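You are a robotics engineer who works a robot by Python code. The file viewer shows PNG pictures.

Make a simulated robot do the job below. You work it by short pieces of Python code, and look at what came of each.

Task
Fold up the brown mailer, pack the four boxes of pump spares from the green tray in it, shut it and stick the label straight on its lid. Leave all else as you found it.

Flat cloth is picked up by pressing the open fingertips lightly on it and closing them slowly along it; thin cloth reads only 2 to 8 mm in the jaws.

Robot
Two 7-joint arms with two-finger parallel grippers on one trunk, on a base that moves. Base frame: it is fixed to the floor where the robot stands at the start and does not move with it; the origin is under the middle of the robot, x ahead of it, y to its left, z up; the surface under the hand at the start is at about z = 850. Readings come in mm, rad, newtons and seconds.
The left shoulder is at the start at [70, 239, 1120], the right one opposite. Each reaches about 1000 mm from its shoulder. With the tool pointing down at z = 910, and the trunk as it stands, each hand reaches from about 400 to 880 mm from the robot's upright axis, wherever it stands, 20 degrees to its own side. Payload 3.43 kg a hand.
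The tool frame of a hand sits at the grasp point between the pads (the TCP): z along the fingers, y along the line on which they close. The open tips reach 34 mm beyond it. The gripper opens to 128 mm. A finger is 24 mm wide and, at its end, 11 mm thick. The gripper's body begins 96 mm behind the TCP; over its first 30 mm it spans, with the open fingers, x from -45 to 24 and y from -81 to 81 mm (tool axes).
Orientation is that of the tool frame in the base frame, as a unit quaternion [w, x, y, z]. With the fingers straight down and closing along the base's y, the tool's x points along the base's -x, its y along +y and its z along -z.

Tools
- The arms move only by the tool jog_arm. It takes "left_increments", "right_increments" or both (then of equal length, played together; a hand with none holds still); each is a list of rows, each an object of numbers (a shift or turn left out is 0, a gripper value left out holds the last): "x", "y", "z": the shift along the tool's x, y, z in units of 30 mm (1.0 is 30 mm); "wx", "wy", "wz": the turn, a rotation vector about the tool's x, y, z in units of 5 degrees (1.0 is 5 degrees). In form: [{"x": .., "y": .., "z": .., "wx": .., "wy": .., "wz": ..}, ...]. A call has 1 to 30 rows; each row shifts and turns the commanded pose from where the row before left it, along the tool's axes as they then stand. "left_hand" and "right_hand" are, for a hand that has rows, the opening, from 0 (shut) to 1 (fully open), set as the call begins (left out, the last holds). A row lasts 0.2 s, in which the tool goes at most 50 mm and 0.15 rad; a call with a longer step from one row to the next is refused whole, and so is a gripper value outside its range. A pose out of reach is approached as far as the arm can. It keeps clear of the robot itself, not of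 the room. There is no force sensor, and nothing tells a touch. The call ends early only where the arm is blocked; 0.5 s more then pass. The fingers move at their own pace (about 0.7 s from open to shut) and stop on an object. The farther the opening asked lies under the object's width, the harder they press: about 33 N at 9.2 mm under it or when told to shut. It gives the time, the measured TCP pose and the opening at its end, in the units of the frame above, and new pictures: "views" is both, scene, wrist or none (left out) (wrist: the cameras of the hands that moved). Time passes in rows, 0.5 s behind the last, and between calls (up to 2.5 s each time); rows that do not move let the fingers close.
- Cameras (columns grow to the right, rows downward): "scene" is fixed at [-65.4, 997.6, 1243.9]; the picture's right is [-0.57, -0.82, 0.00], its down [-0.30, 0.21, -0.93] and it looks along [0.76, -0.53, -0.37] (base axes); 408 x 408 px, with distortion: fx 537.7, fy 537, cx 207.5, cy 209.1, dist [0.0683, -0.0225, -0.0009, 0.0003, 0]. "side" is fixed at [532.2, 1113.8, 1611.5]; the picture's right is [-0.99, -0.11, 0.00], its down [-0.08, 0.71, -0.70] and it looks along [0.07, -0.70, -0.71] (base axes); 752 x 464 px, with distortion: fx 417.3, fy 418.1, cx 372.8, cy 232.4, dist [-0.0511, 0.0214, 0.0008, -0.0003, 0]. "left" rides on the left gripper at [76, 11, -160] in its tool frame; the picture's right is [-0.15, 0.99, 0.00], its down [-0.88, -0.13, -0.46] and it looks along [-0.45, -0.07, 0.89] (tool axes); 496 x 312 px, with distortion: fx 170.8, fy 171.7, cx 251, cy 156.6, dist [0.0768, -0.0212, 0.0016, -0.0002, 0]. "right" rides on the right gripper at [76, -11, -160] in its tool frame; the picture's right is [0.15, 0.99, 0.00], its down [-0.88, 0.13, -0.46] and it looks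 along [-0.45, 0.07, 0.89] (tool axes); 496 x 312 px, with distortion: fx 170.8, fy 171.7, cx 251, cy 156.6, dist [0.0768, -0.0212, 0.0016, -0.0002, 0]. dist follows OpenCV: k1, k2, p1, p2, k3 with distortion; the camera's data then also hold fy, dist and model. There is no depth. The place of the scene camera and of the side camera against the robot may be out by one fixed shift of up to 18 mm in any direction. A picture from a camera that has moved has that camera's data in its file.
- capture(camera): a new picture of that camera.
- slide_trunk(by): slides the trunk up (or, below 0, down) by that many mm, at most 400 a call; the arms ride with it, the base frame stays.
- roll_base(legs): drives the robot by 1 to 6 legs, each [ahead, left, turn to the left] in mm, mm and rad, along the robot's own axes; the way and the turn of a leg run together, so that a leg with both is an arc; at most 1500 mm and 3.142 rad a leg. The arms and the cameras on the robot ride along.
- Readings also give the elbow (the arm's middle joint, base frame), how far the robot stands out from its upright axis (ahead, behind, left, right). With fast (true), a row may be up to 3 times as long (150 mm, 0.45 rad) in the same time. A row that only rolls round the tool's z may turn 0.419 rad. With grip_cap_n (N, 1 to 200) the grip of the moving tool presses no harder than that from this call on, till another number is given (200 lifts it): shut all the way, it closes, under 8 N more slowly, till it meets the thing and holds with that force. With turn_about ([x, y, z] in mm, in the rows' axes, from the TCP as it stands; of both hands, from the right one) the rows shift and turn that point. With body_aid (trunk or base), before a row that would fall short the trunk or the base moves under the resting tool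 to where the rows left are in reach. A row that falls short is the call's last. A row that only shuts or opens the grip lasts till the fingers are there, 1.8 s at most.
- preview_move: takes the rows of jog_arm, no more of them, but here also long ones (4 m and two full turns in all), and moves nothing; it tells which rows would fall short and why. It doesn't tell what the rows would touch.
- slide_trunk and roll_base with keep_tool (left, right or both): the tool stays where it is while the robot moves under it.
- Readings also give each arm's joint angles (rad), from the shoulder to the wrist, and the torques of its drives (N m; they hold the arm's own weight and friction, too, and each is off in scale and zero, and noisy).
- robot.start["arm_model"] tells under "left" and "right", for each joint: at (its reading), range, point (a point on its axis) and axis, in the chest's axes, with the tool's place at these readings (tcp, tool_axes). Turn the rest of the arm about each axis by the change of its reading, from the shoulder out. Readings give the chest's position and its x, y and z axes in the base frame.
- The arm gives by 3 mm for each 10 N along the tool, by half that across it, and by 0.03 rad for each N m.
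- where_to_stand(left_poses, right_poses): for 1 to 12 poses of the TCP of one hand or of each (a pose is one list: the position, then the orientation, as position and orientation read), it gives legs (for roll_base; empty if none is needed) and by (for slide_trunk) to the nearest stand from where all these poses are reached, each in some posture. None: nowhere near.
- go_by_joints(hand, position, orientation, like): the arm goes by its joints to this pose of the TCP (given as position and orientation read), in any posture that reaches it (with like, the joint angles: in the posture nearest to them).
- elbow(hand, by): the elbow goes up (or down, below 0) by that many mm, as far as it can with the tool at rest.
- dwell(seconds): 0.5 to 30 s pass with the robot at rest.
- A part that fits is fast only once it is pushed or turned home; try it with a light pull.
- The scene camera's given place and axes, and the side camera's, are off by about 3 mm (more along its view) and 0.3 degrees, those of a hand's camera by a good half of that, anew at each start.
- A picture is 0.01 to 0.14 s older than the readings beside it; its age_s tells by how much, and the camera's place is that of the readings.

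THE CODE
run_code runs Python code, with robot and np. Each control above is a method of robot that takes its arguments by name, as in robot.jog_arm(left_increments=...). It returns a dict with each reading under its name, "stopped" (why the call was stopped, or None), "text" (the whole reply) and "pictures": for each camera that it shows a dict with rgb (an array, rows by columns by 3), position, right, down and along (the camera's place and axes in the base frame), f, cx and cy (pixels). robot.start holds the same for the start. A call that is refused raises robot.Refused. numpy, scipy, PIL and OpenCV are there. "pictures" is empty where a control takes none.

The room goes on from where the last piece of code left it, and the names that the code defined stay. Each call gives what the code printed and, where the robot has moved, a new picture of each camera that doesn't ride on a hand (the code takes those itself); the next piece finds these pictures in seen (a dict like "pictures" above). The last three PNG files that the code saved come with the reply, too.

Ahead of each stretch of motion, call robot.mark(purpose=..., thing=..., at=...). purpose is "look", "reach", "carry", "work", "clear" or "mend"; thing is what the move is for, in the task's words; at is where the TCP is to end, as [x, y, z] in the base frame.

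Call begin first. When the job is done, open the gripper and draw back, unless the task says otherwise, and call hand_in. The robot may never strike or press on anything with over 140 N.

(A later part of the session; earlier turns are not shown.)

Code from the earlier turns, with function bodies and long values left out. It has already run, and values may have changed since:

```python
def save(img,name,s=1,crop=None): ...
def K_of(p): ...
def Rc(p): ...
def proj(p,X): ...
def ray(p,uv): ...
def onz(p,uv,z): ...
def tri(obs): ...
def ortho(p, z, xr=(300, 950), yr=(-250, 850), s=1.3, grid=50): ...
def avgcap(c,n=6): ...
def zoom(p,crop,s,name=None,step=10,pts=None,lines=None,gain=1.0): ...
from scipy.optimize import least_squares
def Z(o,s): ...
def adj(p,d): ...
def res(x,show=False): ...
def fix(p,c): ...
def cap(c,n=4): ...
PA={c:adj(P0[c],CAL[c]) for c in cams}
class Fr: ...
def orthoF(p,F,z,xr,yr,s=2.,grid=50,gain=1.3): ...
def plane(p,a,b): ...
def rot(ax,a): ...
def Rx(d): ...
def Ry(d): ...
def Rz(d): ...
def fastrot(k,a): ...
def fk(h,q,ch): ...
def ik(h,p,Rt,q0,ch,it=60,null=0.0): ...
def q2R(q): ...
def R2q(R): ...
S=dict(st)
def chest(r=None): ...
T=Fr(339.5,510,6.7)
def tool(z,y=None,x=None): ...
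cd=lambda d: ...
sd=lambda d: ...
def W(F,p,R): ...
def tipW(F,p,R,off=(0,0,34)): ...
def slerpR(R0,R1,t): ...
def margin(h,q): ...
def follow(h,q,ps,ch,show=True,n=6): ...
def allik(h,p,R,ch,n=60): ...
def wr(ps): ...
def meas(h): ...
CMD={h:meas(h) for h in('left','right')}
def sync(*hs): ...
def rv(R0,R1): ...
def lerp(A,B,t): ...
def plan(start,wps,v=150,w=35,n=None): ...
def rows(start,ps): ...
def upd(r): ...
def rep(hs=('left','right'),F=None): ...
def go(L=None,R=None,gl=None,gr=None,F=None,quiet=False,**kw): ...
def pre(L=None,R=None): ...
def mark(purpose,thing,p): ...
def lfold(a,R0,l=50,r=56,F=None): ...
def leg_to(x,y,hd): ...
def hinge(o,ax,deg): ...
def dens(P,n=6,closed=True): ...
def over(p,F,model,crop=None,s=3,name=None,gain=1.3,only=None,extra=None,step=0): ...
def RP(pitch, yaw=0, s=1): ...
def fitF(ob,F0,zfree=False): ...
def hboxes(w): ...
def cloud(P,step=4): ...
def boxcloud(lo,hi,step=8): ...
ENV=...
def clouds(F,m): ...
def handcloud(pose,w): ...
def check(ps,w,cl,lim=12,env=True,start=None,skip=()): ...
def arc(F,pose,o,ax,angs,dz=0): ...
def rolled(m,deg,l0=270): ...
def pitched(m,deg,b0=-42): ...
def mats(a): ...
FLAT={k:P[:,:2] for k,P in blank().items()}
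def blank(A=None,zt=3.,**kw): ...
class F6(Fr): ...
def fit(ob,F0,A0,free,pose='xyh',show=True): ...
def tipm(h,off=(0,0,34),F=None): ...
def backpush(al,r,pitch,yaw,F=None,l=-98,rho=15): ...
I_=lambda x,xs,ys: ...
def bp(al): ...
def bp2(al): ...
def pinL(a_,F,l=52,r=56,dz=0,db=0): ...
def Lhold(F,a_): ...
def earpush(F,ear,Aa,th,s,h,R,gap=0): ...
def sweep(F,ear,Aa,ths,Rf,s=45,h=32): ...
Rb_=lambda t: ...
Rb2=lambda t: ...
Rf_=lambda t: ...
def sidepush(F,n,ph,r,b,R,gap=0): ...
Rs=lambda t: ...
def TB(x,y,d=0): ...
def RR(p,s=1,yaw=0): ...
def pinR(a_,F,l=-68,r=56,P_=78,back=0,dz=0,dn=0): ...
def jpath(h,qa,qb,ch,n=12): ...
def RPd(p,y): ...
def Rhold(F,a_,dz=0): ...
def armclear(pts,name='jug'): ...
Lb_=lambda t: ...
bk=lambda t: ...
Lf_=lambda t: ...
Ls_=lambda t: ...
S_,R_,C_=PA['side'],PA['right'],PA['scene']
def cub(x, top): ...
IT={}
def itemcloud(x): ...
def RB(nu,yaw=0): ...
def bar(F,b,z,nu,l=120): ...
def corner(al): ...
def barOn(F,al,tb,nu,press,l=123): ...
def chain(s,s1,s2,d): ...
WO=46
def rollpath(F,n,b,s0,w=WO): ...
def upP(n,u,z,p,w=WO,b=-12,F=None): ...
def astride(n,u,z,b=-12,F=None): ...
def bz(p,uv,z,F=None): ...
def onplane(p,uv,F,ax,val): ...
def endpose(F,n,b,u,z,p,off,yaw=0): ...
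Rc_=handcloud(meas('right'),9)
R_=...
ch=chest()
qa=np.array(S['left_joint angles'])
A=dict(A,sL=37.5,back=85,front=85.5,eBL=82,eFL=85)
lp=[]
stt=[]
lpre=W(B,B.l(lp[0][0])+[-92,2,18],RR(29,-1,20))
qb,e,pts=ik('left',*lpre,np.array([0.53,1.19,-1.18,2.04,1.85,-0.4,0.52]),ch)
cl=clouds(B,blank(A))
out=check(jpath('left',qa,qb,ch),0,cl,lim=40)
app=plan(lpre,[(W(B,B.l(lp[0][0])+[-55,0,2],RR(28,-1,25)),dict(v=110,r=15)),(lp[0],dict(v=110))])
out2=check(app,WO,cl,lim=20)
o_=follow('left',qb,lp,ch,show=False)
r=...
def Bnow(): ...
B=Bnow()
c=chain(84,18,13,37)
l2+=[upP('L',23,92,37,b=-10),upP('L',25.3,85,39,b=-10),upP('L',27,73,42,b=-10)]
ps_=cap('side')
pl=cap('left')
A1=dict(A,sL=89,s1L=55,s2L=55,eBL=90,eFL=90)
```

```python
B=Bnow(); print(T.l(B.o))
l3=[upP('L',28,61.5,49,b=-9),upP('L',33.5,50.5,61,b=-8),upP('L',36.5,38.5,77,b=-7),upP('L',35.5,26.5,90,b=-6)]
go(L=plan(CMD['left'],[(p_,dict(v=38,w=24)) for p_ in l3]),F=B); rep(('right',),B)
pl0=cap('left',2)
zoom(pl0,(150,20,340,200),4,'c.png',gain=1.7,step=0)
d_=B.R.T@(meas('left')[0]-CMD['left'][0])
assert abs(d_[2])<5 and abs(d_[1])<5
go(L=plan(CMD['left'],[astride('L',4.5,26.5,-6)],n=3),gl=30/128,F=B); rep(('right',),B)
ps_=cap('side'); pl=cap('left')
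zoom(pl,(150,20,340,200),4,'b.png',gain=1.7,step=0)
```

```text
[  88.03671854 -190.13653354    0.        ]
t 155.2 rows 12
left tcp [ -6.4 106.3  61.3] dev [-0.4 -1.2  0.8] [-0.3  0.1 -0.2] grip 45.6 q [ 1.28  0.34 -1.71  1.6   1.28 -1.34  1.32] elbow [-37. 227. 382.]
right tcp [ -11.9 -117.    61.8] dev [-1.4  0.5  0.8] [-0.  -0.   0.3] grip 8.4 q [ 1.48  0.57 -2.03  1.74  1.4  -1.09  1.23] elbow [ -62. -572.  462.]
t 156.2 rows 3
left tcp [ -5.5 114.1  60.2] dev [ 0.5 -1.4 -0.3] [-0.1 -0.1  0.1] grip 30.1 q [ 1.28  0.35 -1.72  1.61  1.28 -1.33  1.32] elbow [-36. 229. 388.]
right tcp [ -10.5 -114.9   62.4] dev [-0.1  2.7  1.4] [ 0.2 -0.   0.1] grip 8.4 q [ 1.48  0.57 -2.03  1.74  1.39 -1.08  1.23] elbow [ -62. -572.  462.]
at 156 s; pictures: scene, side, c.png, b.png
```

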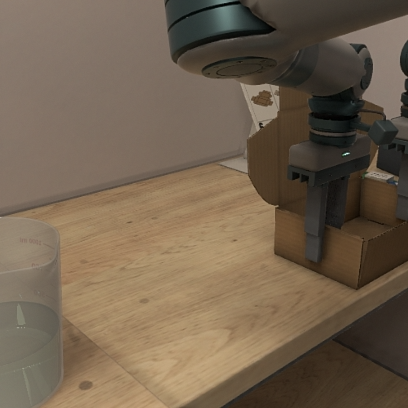

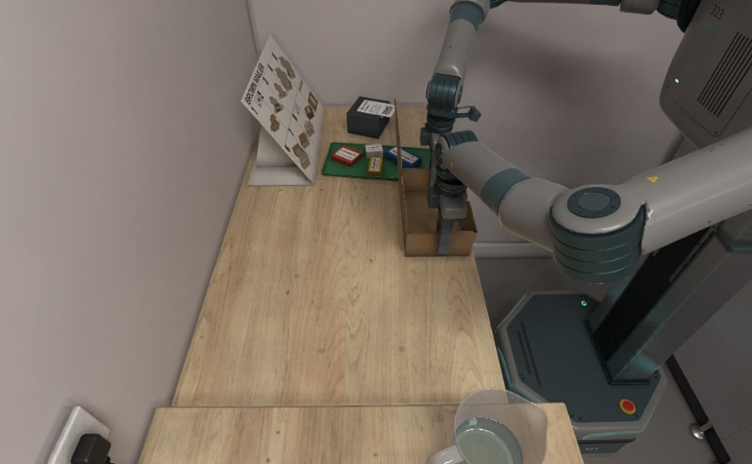

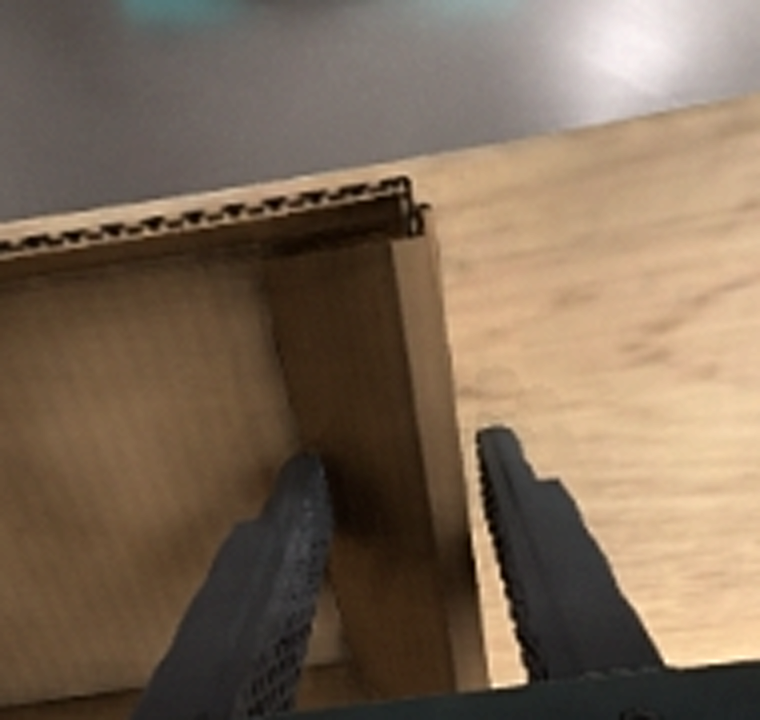

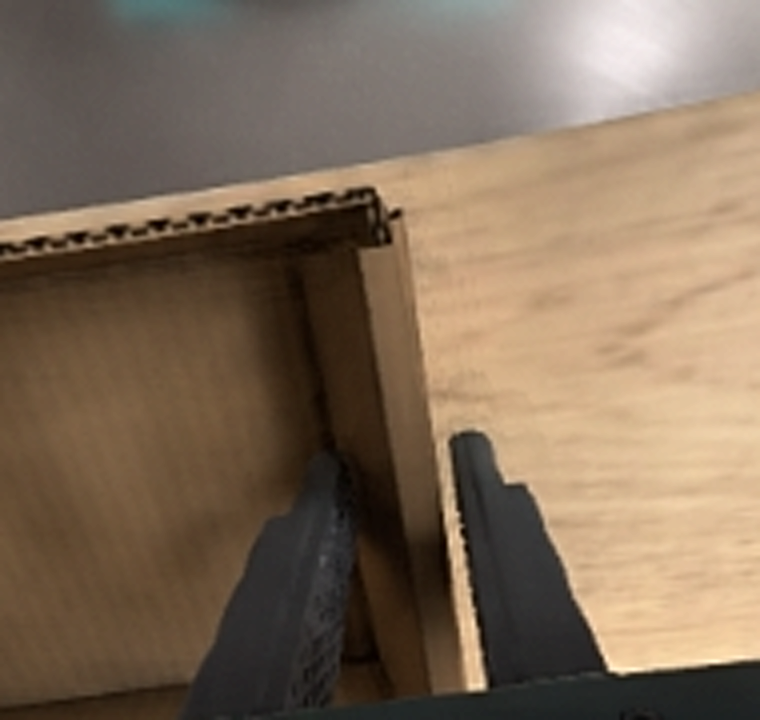

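```python
tg=astride('L',2.3,27,-6)
mark('work','tabs of the left inner wall',tg)
go(L=plan(CMD['left'],[tg],n=2)+[tg,tg],gl=0,F=B); rep(('right',),B)
ps_=cap('side'); pl=cap('left',8); pr=cap('right',8); pc_=cap('scene',8)
zoom(pl,(0,30,300,200),3,'a.png',gain=1.7,step=0)
zoom(pr,(220,30,496,200),3,'b.png',gain=1.7,step=0)
zoom(pc_,(260,170,408,300),6,'c.png',gain=1.7,step=0)
```

```text
t 157.2 rows 4
left tcp [ -5.1 116.9  62.1] dev [ 0.9 -0.8  1.1] [-0.  -0.1  0.1] grip 8.5 q [ 1.28  0.36 -1.72  1.61  1.28 -1.33  1.31] elbow [-36. 237. 388.]
right tcp [ -11.  -116.2   62.1] dev [-0.5  1.3  1.1] [-0.1  0.   0.2] grip 8.4 q [ 1.48  0.57 -2.03  1.74  1.39 -1.09  1.23] elbow [ -59. -572.  462.]
at 157 s; pictures: scene, side, a.png, b.png, c.png
```

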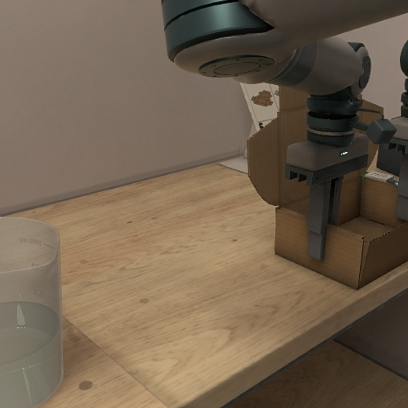

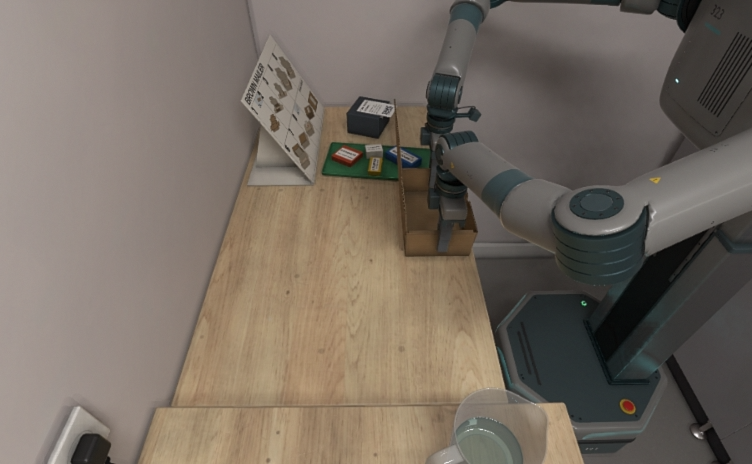

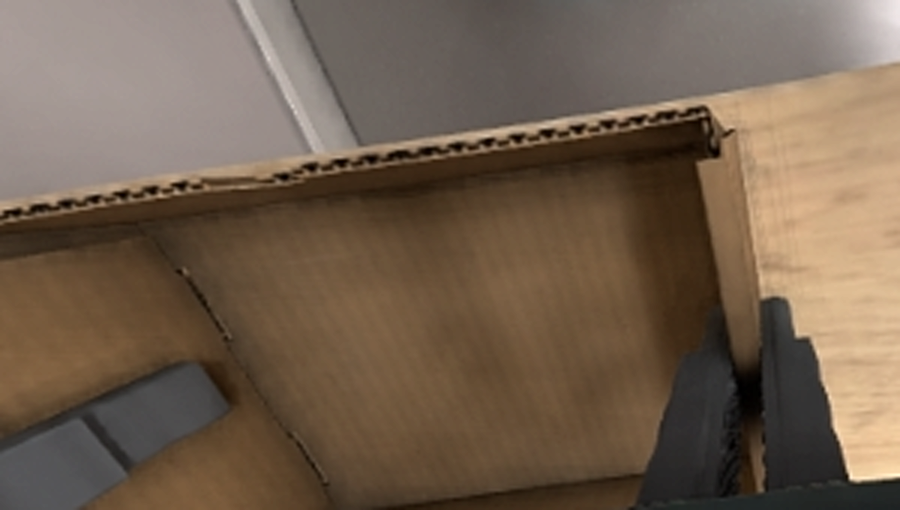

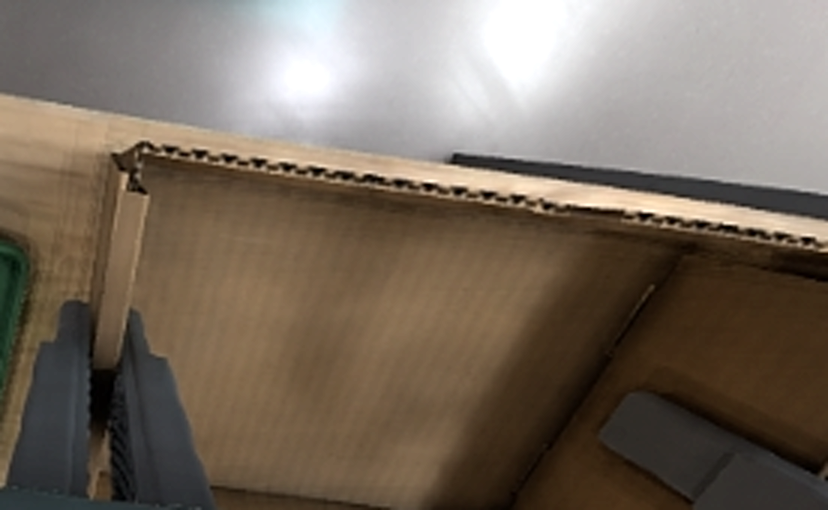

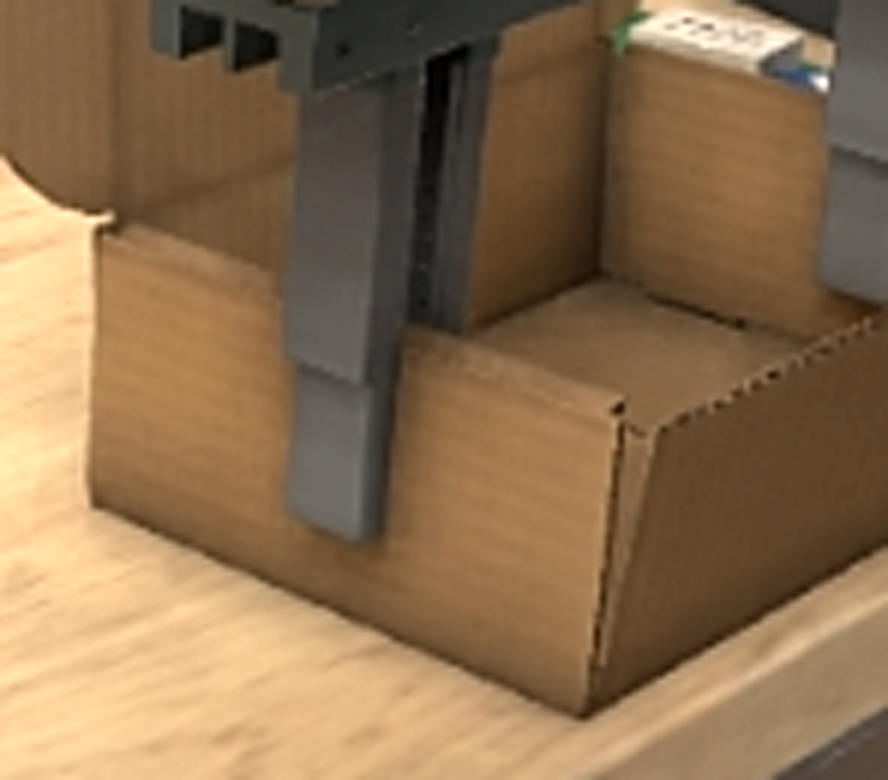

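```python
pl=cap('left',12); pr=cap('right',12)
zoom(pl,(35,95,125,205),10,'a.png',gain=2.4,step=10)
zoom(pr,(380,105,465,205),10,'b.png',gain=3.0,step=10)
for nm,p_,uvs,l_ in (('L cam',pl,[(47.5,105),(72,147),(92,170)],-113),):
    for uv in uvs: print(nm,uv,onplane(p_,uv,B,1,l_))
```

```text
L cam (47.5, 105) [ -71.9 -113.     4.8]
L cam (72, 147) [ -19.9 -113.     9.2]
L cam (92, 170) [  17.9 -113.     4.4]
at 157 s; pictures: a.png, b.png
```

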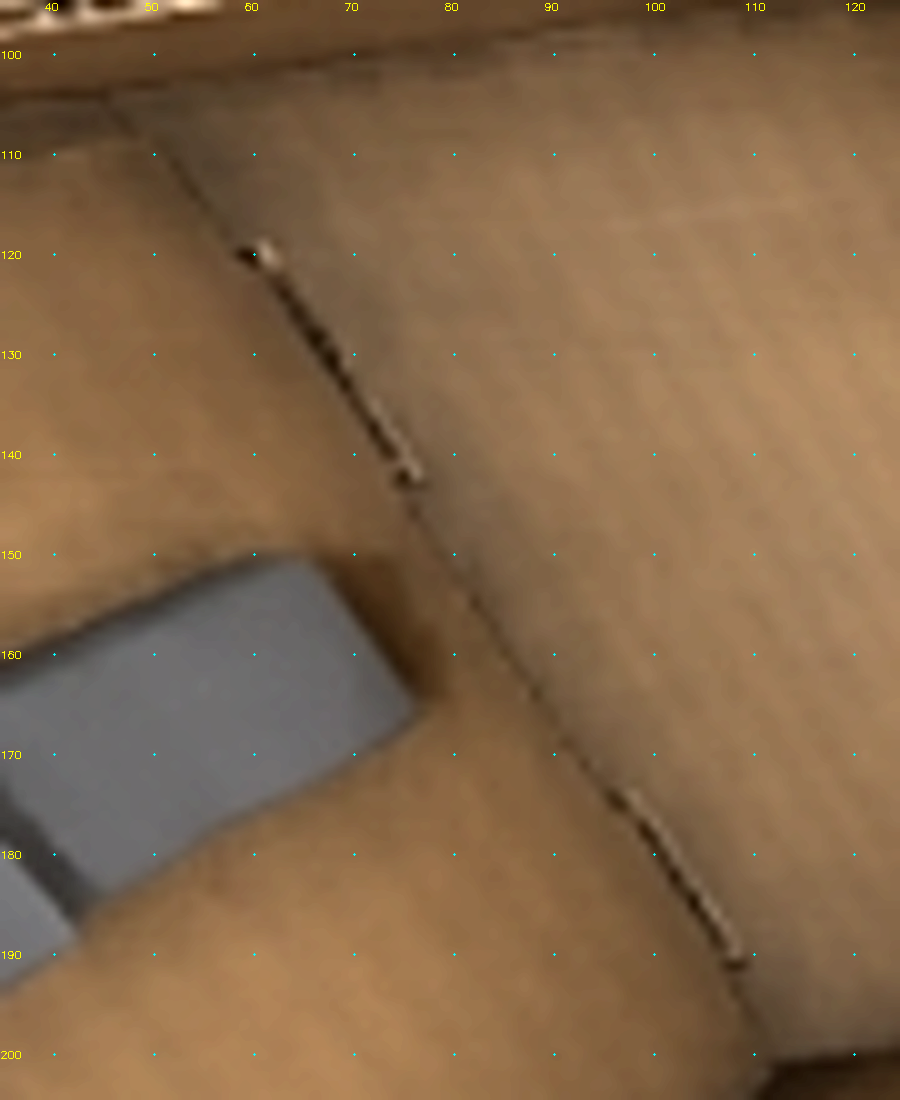

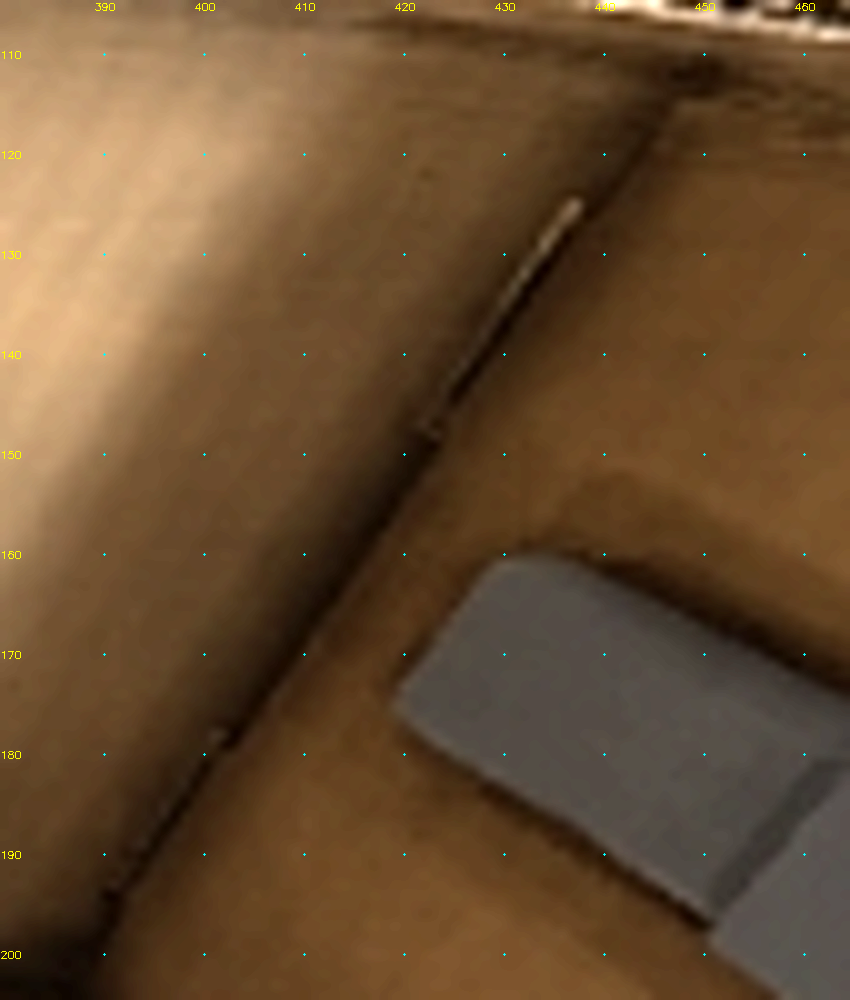

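```python
def DN(camdeg,tilt=0): return tool([0,0,-1],x=[cd(camdeg),sd(camdeg),0])
picks={'yellow':264,'blue':317.9,'white':187.2,'red':146.2}
ch0=chest()
for dx in (0,60,100):
    ch=(ch0[0]+T.R@[dx,0,0],ch0[1]); print('dx',dx)
    for n_,cam_ in picks.items():
        x=IT[n_]; p_=tipW(T,(x[0],x[1],8),DN(cam_))
        q_,e,pts=ik('right',*p_,np.array([1.3,.5,-1.7,1.3,1.2,-1.4,0.6]),ch); print('  ',n_,round(e,1),q_.round(2))
print(S['stands out'])
print(proj(PA['right'],np.array([[590,-100,935.],[700,-100,935]])))
save(PA['right']['rgb'],'a.png',s=2)
```

```text
dx 0
   yellow 0.0 [ 1.28  0.49 -1.67  1.    1.47 -1.23 -0.93]
   blue 0.0 [ 1.33  0.72 -1.81  1.41  1.44 -1.15 -1.67]
   white 0.0 [ 1.24  0.56 -1.57  0.93  1.44 -1.26  0.26]
   red 23.3 [ 1.26  0.16 -1.52  0.1   1.54 -1.27  0.53]
dx 60
   yellow 0.0 [ 1.28  0.63 -1.71  1.31  1.41 -1.21 -0.74]
   blue 0.0 [ 1.34  0.82 -1.86  1.64  1.36 -1.14 -1.51]
   white 0.0 [ 1.22  0.71 -1.59  1.26  1.38 -1.25  0.45]
   red 0.0 [ 1.22  0.47 -1.51  0.8   1.41 -1.29  0.92]
dx 100
   yellow 0.0 [ 1.28  0.7  -1.74  1.49  1.36 -1.21 -0.63]
   blue 0.0 [ 1.34  0.87 -1.88  1.78  1.3  -1.13 -1.42]
   white 0.0 [ 1.2   0.79 -1.61  1.43  1.35 -1.25  0.55]
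   red 0.0 [ 1.21  0.6  -1.52  1.06  1.37 -1.29  1.08]
[632.0, 299.0, 433.0, 530.0]
[[121.18610364  22.14660788]
 [135.25044891 103.74859136]]
at 157 s; pictures: a.png
```

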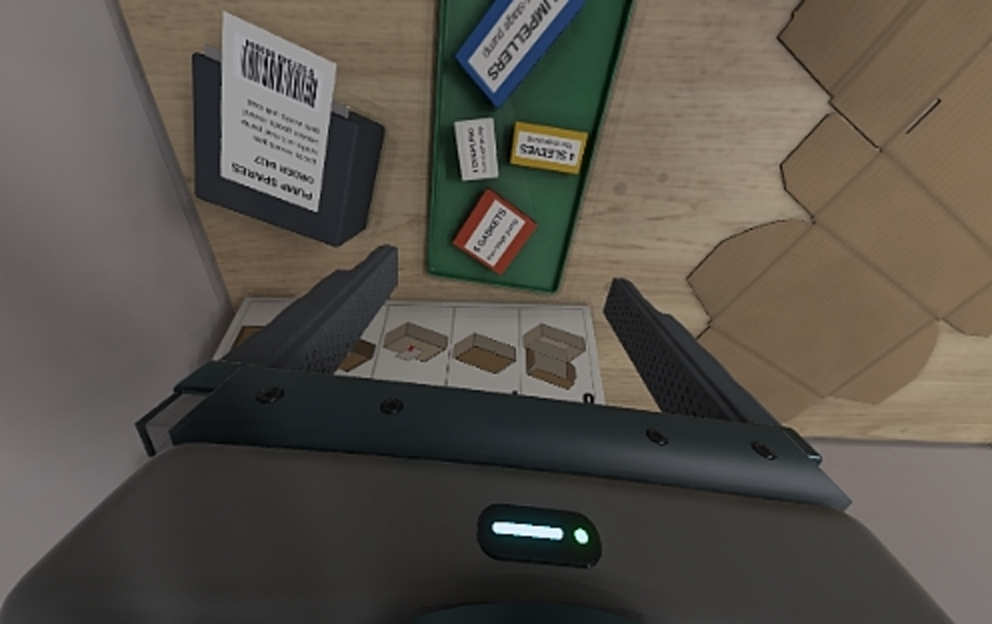

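```python
ps_=cap('side',8)
zoom(PA['side'],(335,85,415,145),12,'a.png',step=5,gain=1.1)
zoom(PA['right'],(85,0,205,130),8,'b.png',step=5,gain=1.3)
zoom(PA['scene'],(368,125,408,190),14,'c.png',step=5,gain=1.4)
for uv in ((490,257),(600,254)): print(onplane(ps_,uv,T,2,-850))
print(onplane(ps_,(400,106),T,2,0),onplane(ps_,(432,106),T,2,0))
```

```text
[-363.8 -798.5 -850. ]
[-944.3 -812.5 -850. ]
[ 137.5 -781.2    0. ] [  22.1 -781.2    0. ]
at 157 s; pictures: a.png, b.png, c.png
```

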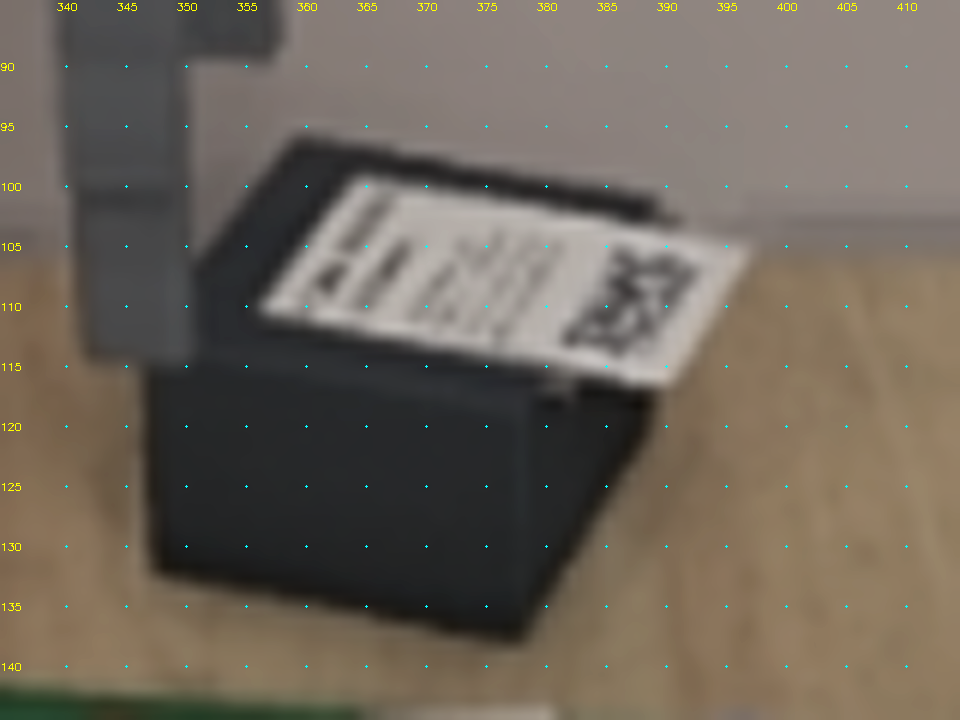

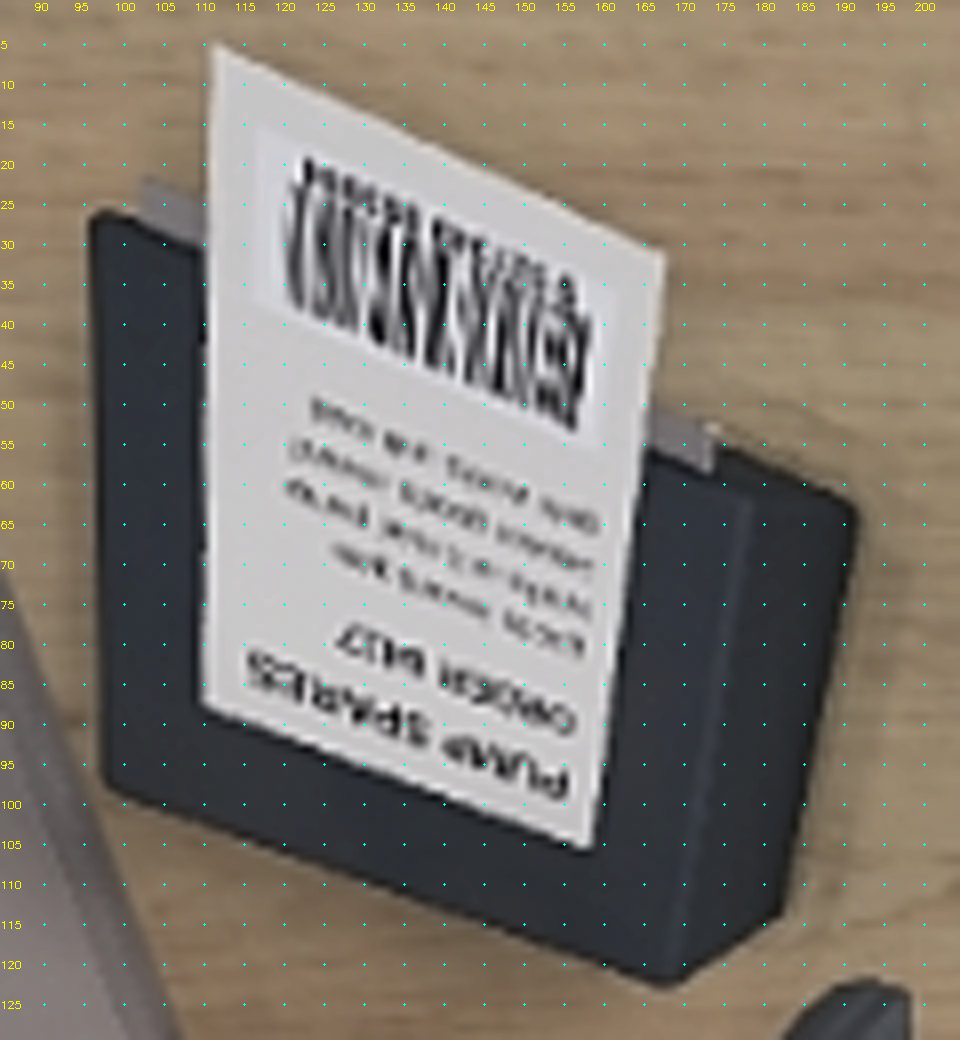

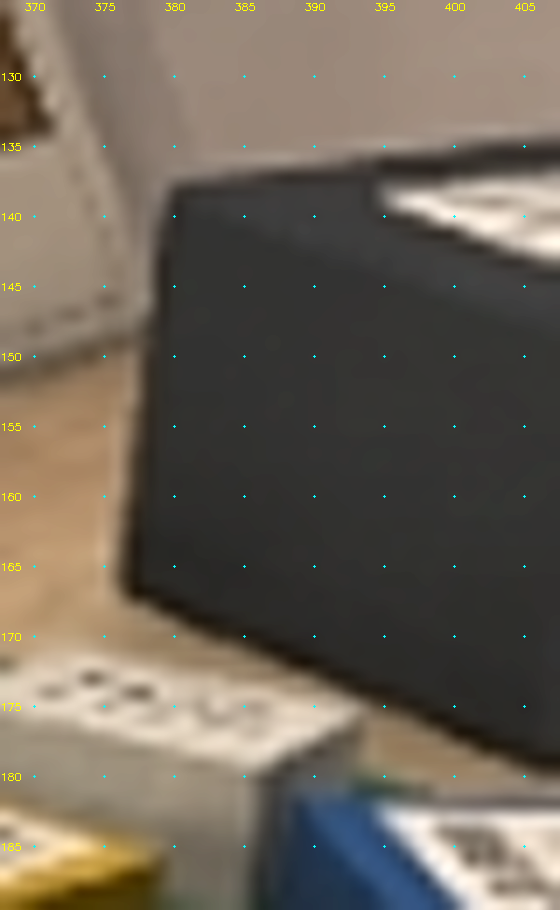

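```python
def tri2(obs):
    f=lambda X:np.concatenate([proj(p,X[None])[0]-uv for p,uv in obs])
    s_=least_squares(f,T.w([200,-600,80.])); return T.l(s_.x),np.abs(s_.fun).max().round(1)
LC={}
for nm,obs in (('fr',[(S_,(397.5,105.3)),(R_ if isinstance(R_,dict) else PA['right'],(111.3,4.7))]),('fl',[(S_,(390.3,116.8)),(PA['right'],(167.7,31.3))]),('bl',[(S_,(355.7,110.7)),(PA['right'],(158.5,105.5)),(C_,(394.5,138.7))]),('br',[(S_,(364,99)),(PA['right'],(109.5,87.5))]),
  ('disp fl top',[(S_,(378.5,118.3)),(PA['right'],(178.3,62))]),('disp fr top',[(S_,(389.3,101.3)),(PA['right'],(95.7,26))]),('disp bl top',[(S_,(346.5,113.5)),(PA['right'],(168,123)),(C_,(379.7,138))]),('lip l',[(S_,(382.3,116.7)),(PA['right'],(174,53))]),('lip r',[(S_,(391.3,102.7)),(PA['right'],(102.5,21.5))]),('disp fl bottom',[(S_,(378,138)),(PA['right'],(191.7,63))])):
    LC[nm],e=tri2(obs); print(nm,LC[nm].round(1),e)
for a,b in (('fr','fl'),('fl','bl'),('bl','br'),('br','fr')):
    d_=LC[b]-LC[a]; print(a,b,np.linalg.norm(d_).round(1),np.degrees(np.arctan2(d_[1],d_[0])).round(1))
```

```text
fr [ 157.7 -647.7   75.6] 0.2
fl [ 183.  -577.5   74.9] 0.0
bl [ 289.8 -615.5   75.3] 0.6
br [ 264.5 -686.3   77.6] 0.3
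disp fl top [ 220.9 -569.1   74.6] 0.3
disp fr top [ 182.3 -680.    72.7] 0.1
disp bl top [ 321.3 -606.2   72.4] 0.5
lip l [ 209.3 -572.1   78.4] 0.3
lip r [ 176.7 -667.2   74.4] 0.2
disp fl bottom [ 221.  -569.6    3. ] 0.0
fr fl 74.7 70.2
fl bl 113.4 -19.6
bl br 75.2 -109.6
br fr 113.6 160.1
at 157 s; pictures: none, as the robot has not moved
```

```python
ENV['wall']=T.w(np.array([[x,-800,z] for x in range(-700,620,15) for z in range(0,700,15)],float))
d_=T.R@[0,75,0]
tl=(CMD['left'][0]+d_,CMD['left'][1]); tr_=(CMD['right'][0]+d_,CMD['right'][1])
mark('carry','brown mailer',(tr_[0]+T.R@[75,0,0],None))
go(L=plan(CMD['left'],[tl],v=110),R=plan(CMD['right'],[tr_],v=110),F=T)
before={h:meas(h) for h in('left','right')}; b0=np.array(S['robot x, y, heading'])
r=robot.roll_base(legs=[[75.,0.,0.]]); upd(r); print(r['stopped'],S['t'],S['robot x, y, heading'])
b1=np.array(S['robot x, y, heading']); Q=Rz(np.degrees(b1[2]-b0[2]))
for h in('left','right'):
    p_=CMD[h][0].copy(); p_[:2]=(Q@np.r_[p_[:2]-b0[:2],0])[:2]+b1[:2]; CMD[h]=(p_,Q@CMD[h][1])
rep(F=T)
ps_=cap('side'); pl=cap('left'); pr=cap('right'); pc_=cap('scene')
```

```text
t 158.7 rows 5
left tcp [82.4  2.8 63. ] dev [0.4 0.2 2. ] [ 0.2 -0.   0.2] grip 8.5 q [ 1.28  0.52 -1.72  1.69  1.27 -1.32  1.24] elbow [-57. 292. 394.]
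right tcp [  77.3 -231.5   61.7] dev [-0.3  1.2  0.7] [-0.3  0.   0.2] grip 8.4 q [ 1.46  0.42 -2.    1.68  1.4  -1.12  1.32] elbow [ -32. -514.  455.]
None 160.0 [-69.2, 336.8, 0.12]
left tcp [155.9   3.3  62.9] dev [ 1.5 -6.8  1.9] [ 0.2 -0.  -0.2] grip 8.5 q [ 1.28  0.52 -1.72  1.69  1.27 -1.32  1.24] elbow [ 17. 298. 394.]
right tcp [ 150.7 -232.5   62.8] dev [-0.8 -7.3  1.8] [-0.2 -0.1 -0.2] grip 8.4 q [ 1.46  0.42 -2.    1.69  1.4  -1.12  1.32] elbow [  42. -515.  454.]
at 160 s; pictures: scene, side
```

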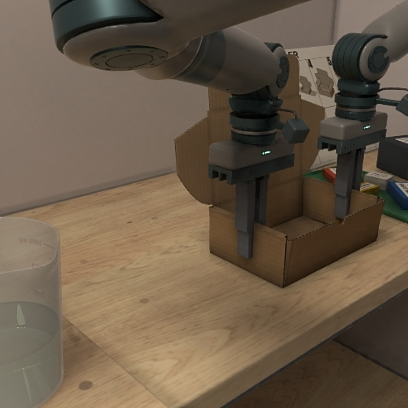

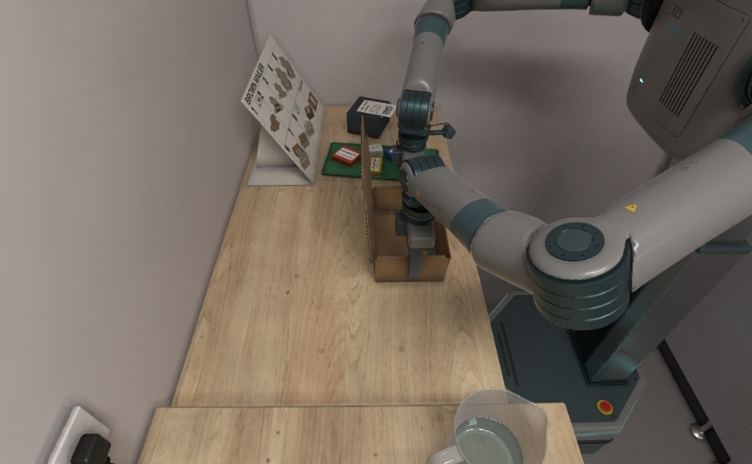

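```python
print(b0,b1,S['chest position'],S['chest axes'])
dm=np.mean([meas(h)[0]-before[h][0] for h in('left','right')],0); dm[2]=0; print(T.R.T@dm)
CMD['left']=(tl[0]+dm,tl[1]); CMD['right']=(tr_[0]+dm,tr_[1]); rep(F=T)
A=dict(A,sL=90,s1L=90,s2L=90,eBL=90,eFL=90,back=85,front=85.5)
mid=(T.l(meas('left')[0])+T.l(meas('right')[0]))/2
B=TB(mid[0]+8.5,mid[1]); print(T.l(B.o))
over(ps_,B,blank(A),crop=(340,100,500,300),s=5,name='a.png')
over(pc_,B,blank(A),crop=(160,40,408,300),s=4,name='b.png')
over(pr,B,blank(A),s=2,name='c.png')
```

```text
[-1.415e+02  3.248e+02  1.130e-01] [-6.920e+01  3.368e+02  1.200e-01] [-65.2, 336.0, 1358.4] [[0.9934, 0.1146, -0.0027], [-0.1146, 0.9934, -0.0002], [0.0027, 0.0005, 1.0]]
[73.42599954 -0.21815535  0.        ]
left tcp [155.9   3.3  62.9] dev [0.4 1.  1.9] [ 0.2 -0.   0.2] grip 8.5 q [ 1.28  0.52 -1.72  1.69  1.27 -1.32  1.24] elbow [ 17. 298. 394.]
right tcp [ 150.7 -232.5   62.8] dev [-0.3  0.4  1.8] [-0.2 -0.1  0.2] grip 8.4 q [ 1.46  0.42 -2.    1.69  1.4  -1.12  1.32] elbow [  42. -515.  454.]
[ 161.78033588 -114.56573935    0.        ]
at 160 s; pictures: a.png, b.png, c.png
```

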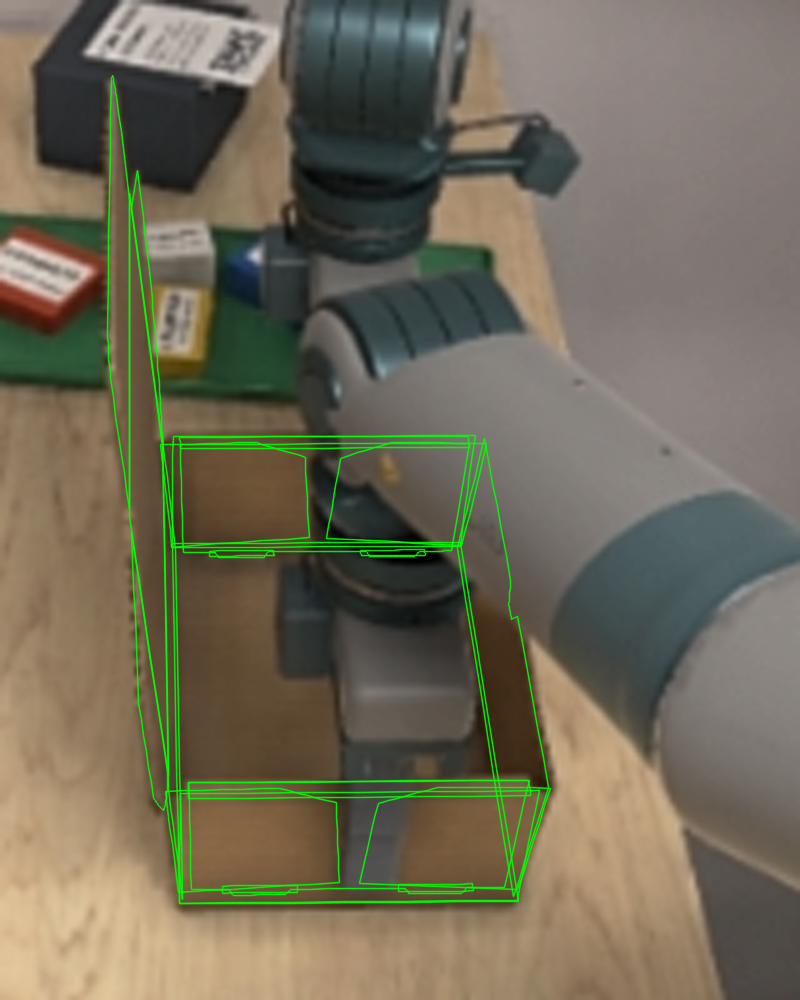

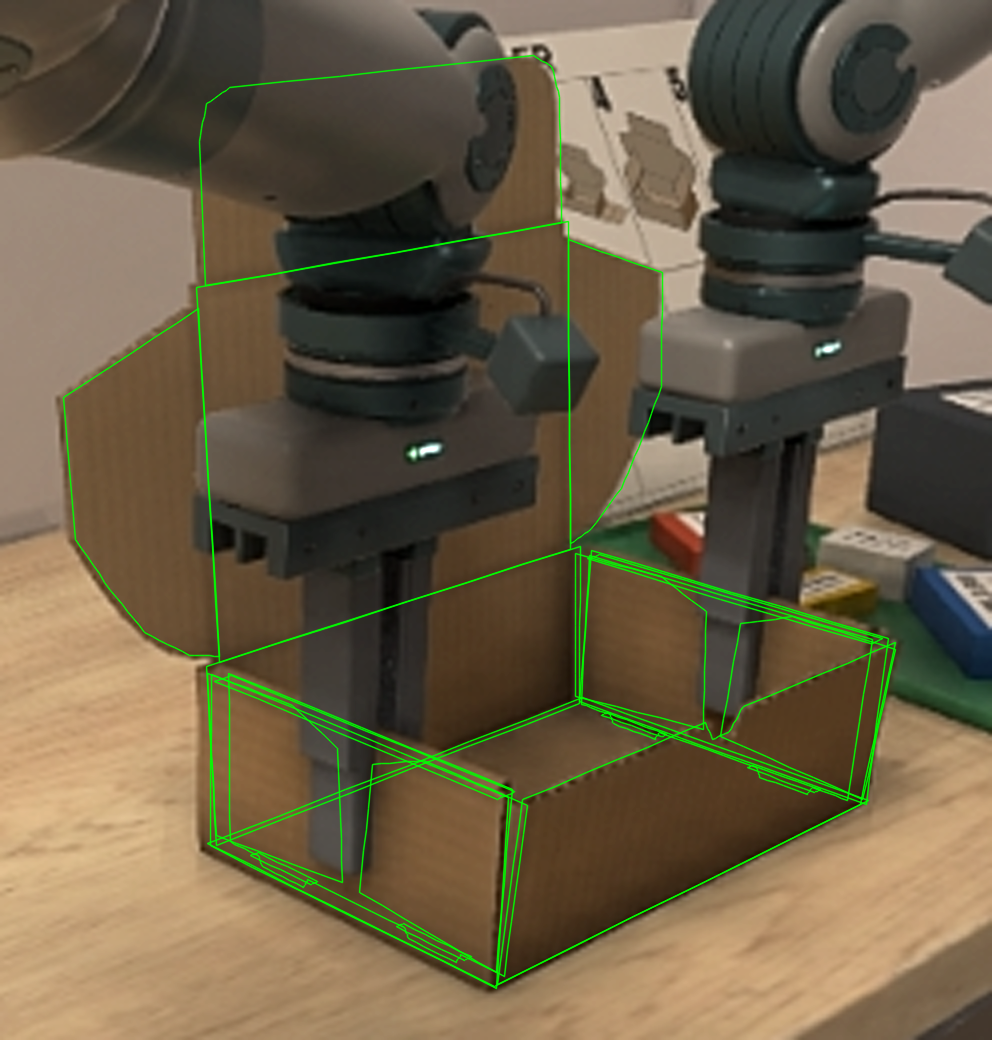

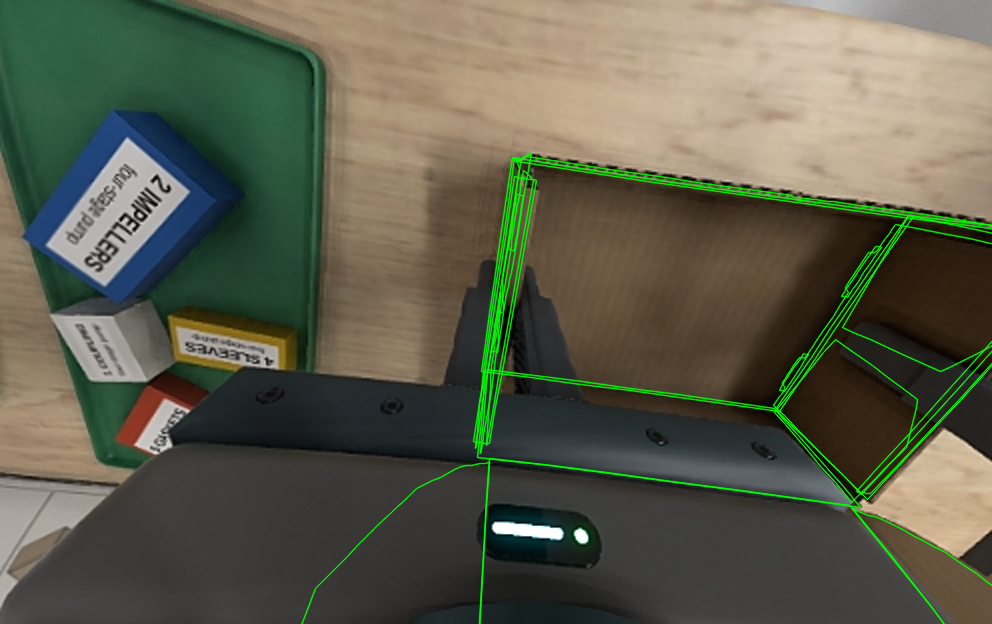

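```python
ul=astride('L',4.5,88,0); ur=astride('R',4.5,88,0)
mark('reach','tops of the side walls of the brown mailer',ur)
go(L=[CMD['left']]+plan(CMD['left'],[ul],v=100),R=[CMD['right']]+plan(CMD['right'],[ur],v=100),gl=0.17,gr=0.17,F=B)
ps_=cap('side'); pl=cap('left',8); pr=cap('right',8); pc_=cap('scene',8)
zoom(pl,(50,50,290,200),4,'a.png',gain=2.0,step=0)
zoom(pr,(220,50,460,200),4,'b.png',gain=2.0,step=0)
zoom(pc_,(200,165,400,295),5,'c.png',gain=1.6,step=0)
```

```text
t 161.9 rows 6
left tcp [  1.9 114.8 122.1] dev [ 1.9 -0.7  0.1] [ 0.2 -0.1  0.1] grip 22.0 q [ 1.36  0.53 -1.67  1.74  1.34 -1.4   1.25] elbow [ 24. 300. 428.]
right tcp [   1.8 -113.7  120.5] dev [ 1.8  1.8 -1.5] [ 0.1 -0.3  0.2] grip 21.6 q [ 1.54  0.44 -1.94  1.72  1.47 -1.19  1.31] elbow [  43. -520.  488.]
at 162 s; pictures: scene, side, a.png, b.png, c.png
```

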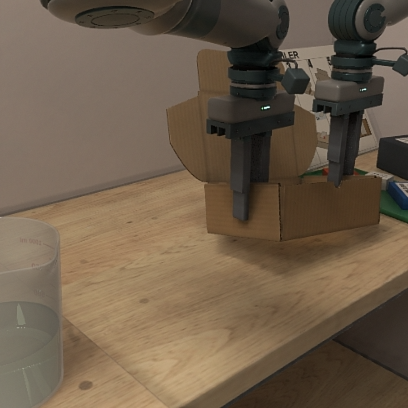

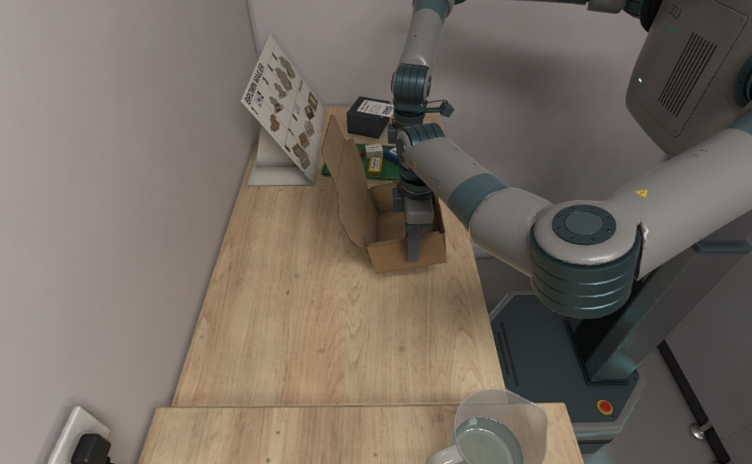

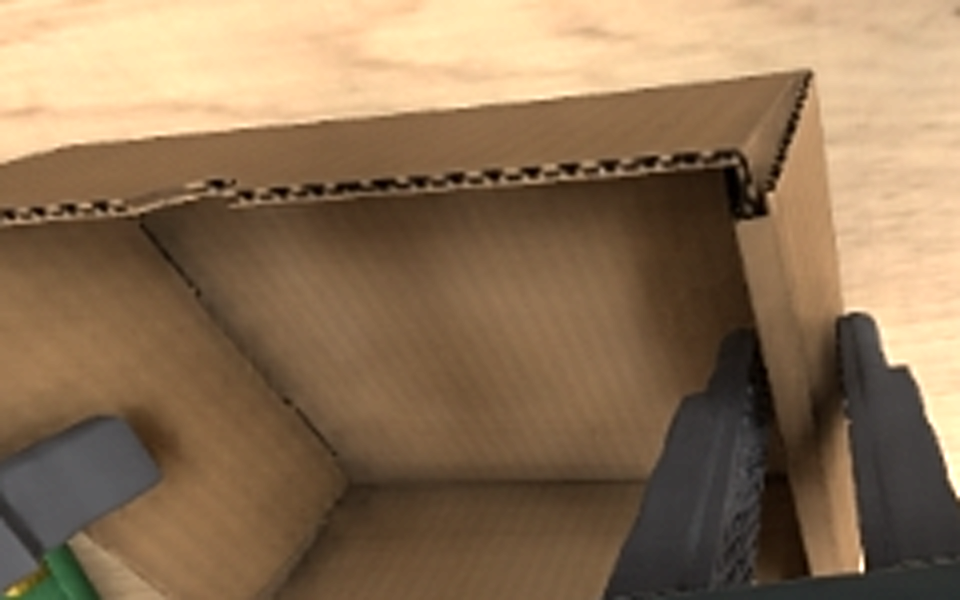

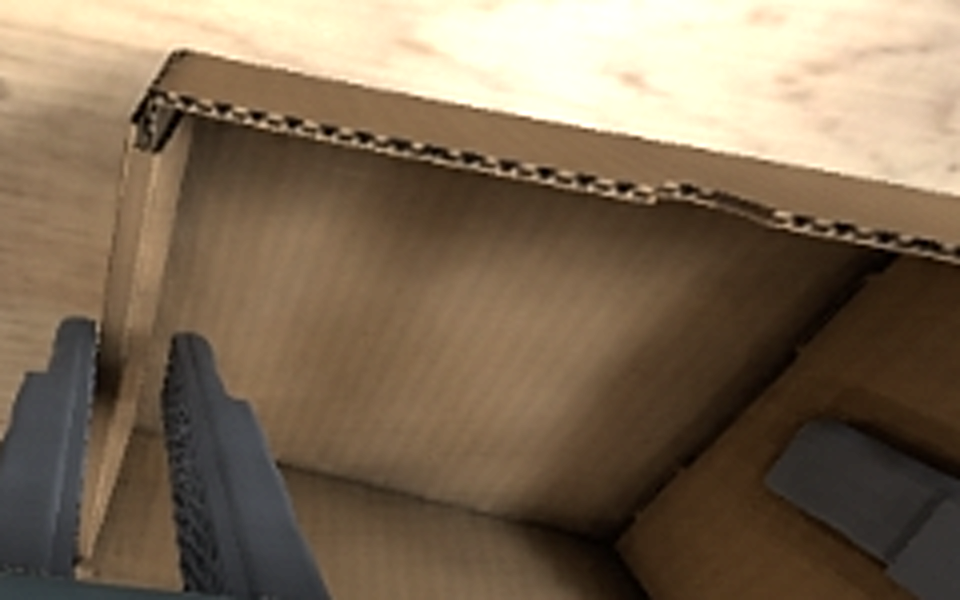

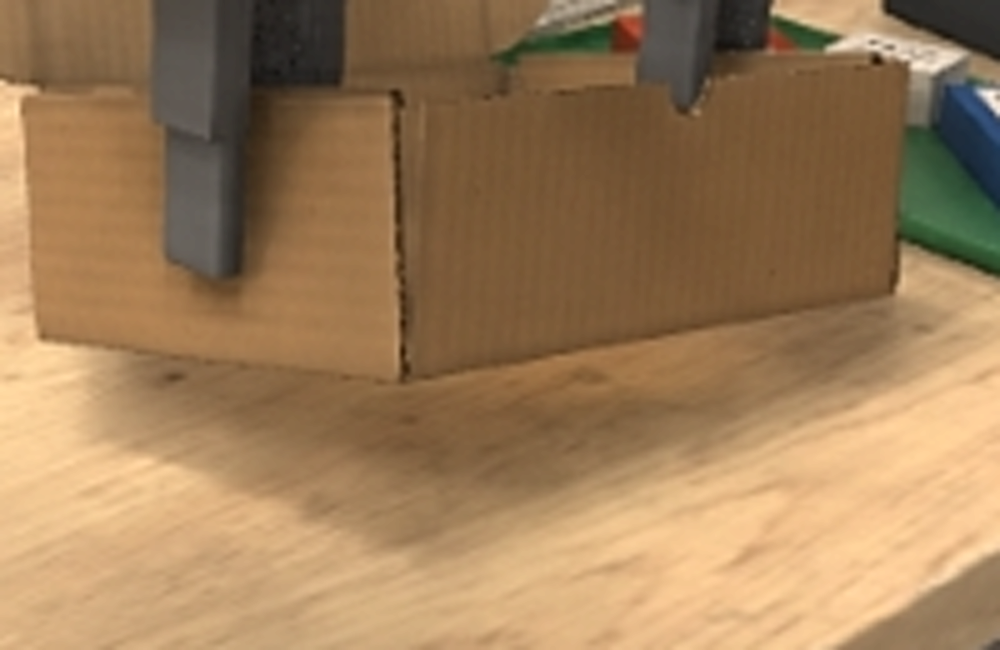

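```python
ob=[(pc_,(207.5,232.8),'base',(76.5,121,0)),(pc_,(280.5,241.3),'base',(-77,121,0)),(pc_,(379,223.5),'base',(-77,-118,0)),(pc_,(204.5,184.5),'sL',(76.5,195.5,0)),(pc_,(279,183.3),'sL',(-76.5,195.5,0)),(pc_,(381.5,177.5),'front',(-152,-116.5,0)),(pc_,(284,185),'front',(-152,116.5,0)),
(pl,(252.5,67.5),'base',(-77,121,0)),(pl,(234,88),'front',(-152,116.5,1.5)),(pl,(85.5,105),'base',(-75,-112,3)),(pl,(136,170.5),'base',(75,-112,3)),
(pr,(265,62.5),'base',(-78,-118,0)),(pr,(259,73),'front',(-152,-116.5,1.5)),(pr,(253,157),'base',(75,-112,3))]
F0=F6(B.o[0],B.o[1],B.deg,B.o[2]+35,10,5)
Fx,A1=fit([o for o in ob if o[1] not in((85.5,105),)],F0,A,['front'],pose='xyhzpr')
for b_ in(-76.5,76.5):
    for l_ in(-120,120): print(b_,l_,B.l(Fx.w([b_,l_,0])).round(1))
for h in('left','right'): print(h,Fx.l(meas(h)[0]+meas(h)[1]@[0,0,34]).round(1))
over(pc_,Fx,blank(A1),crop=(160,40,408,300),s=4,name='b.png')
```

```text
F6(T [ 158.9 -104.7   37.9], yaw 0.78, pitch -14.42, roll -9.55) {'front': 83.3} res [0.1 0.8 1.8 0.9 1.4 0.3 2.8 1.8 0.9 5.3 1.3 3.  1. ]
-76.5 -120 [ -80.3 -109.5   37.7]
-76.5 120 [-73.6 127.3  76.2]
76.5 -120 [  67.9 -107.5   -0.5]
76.5 120 [ 74.6 129.3  38.1]
left [ -6.5 111.8  32.1]
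right [  -9.  -113.9   67.7]
at 162 s; pictures: b.png
```

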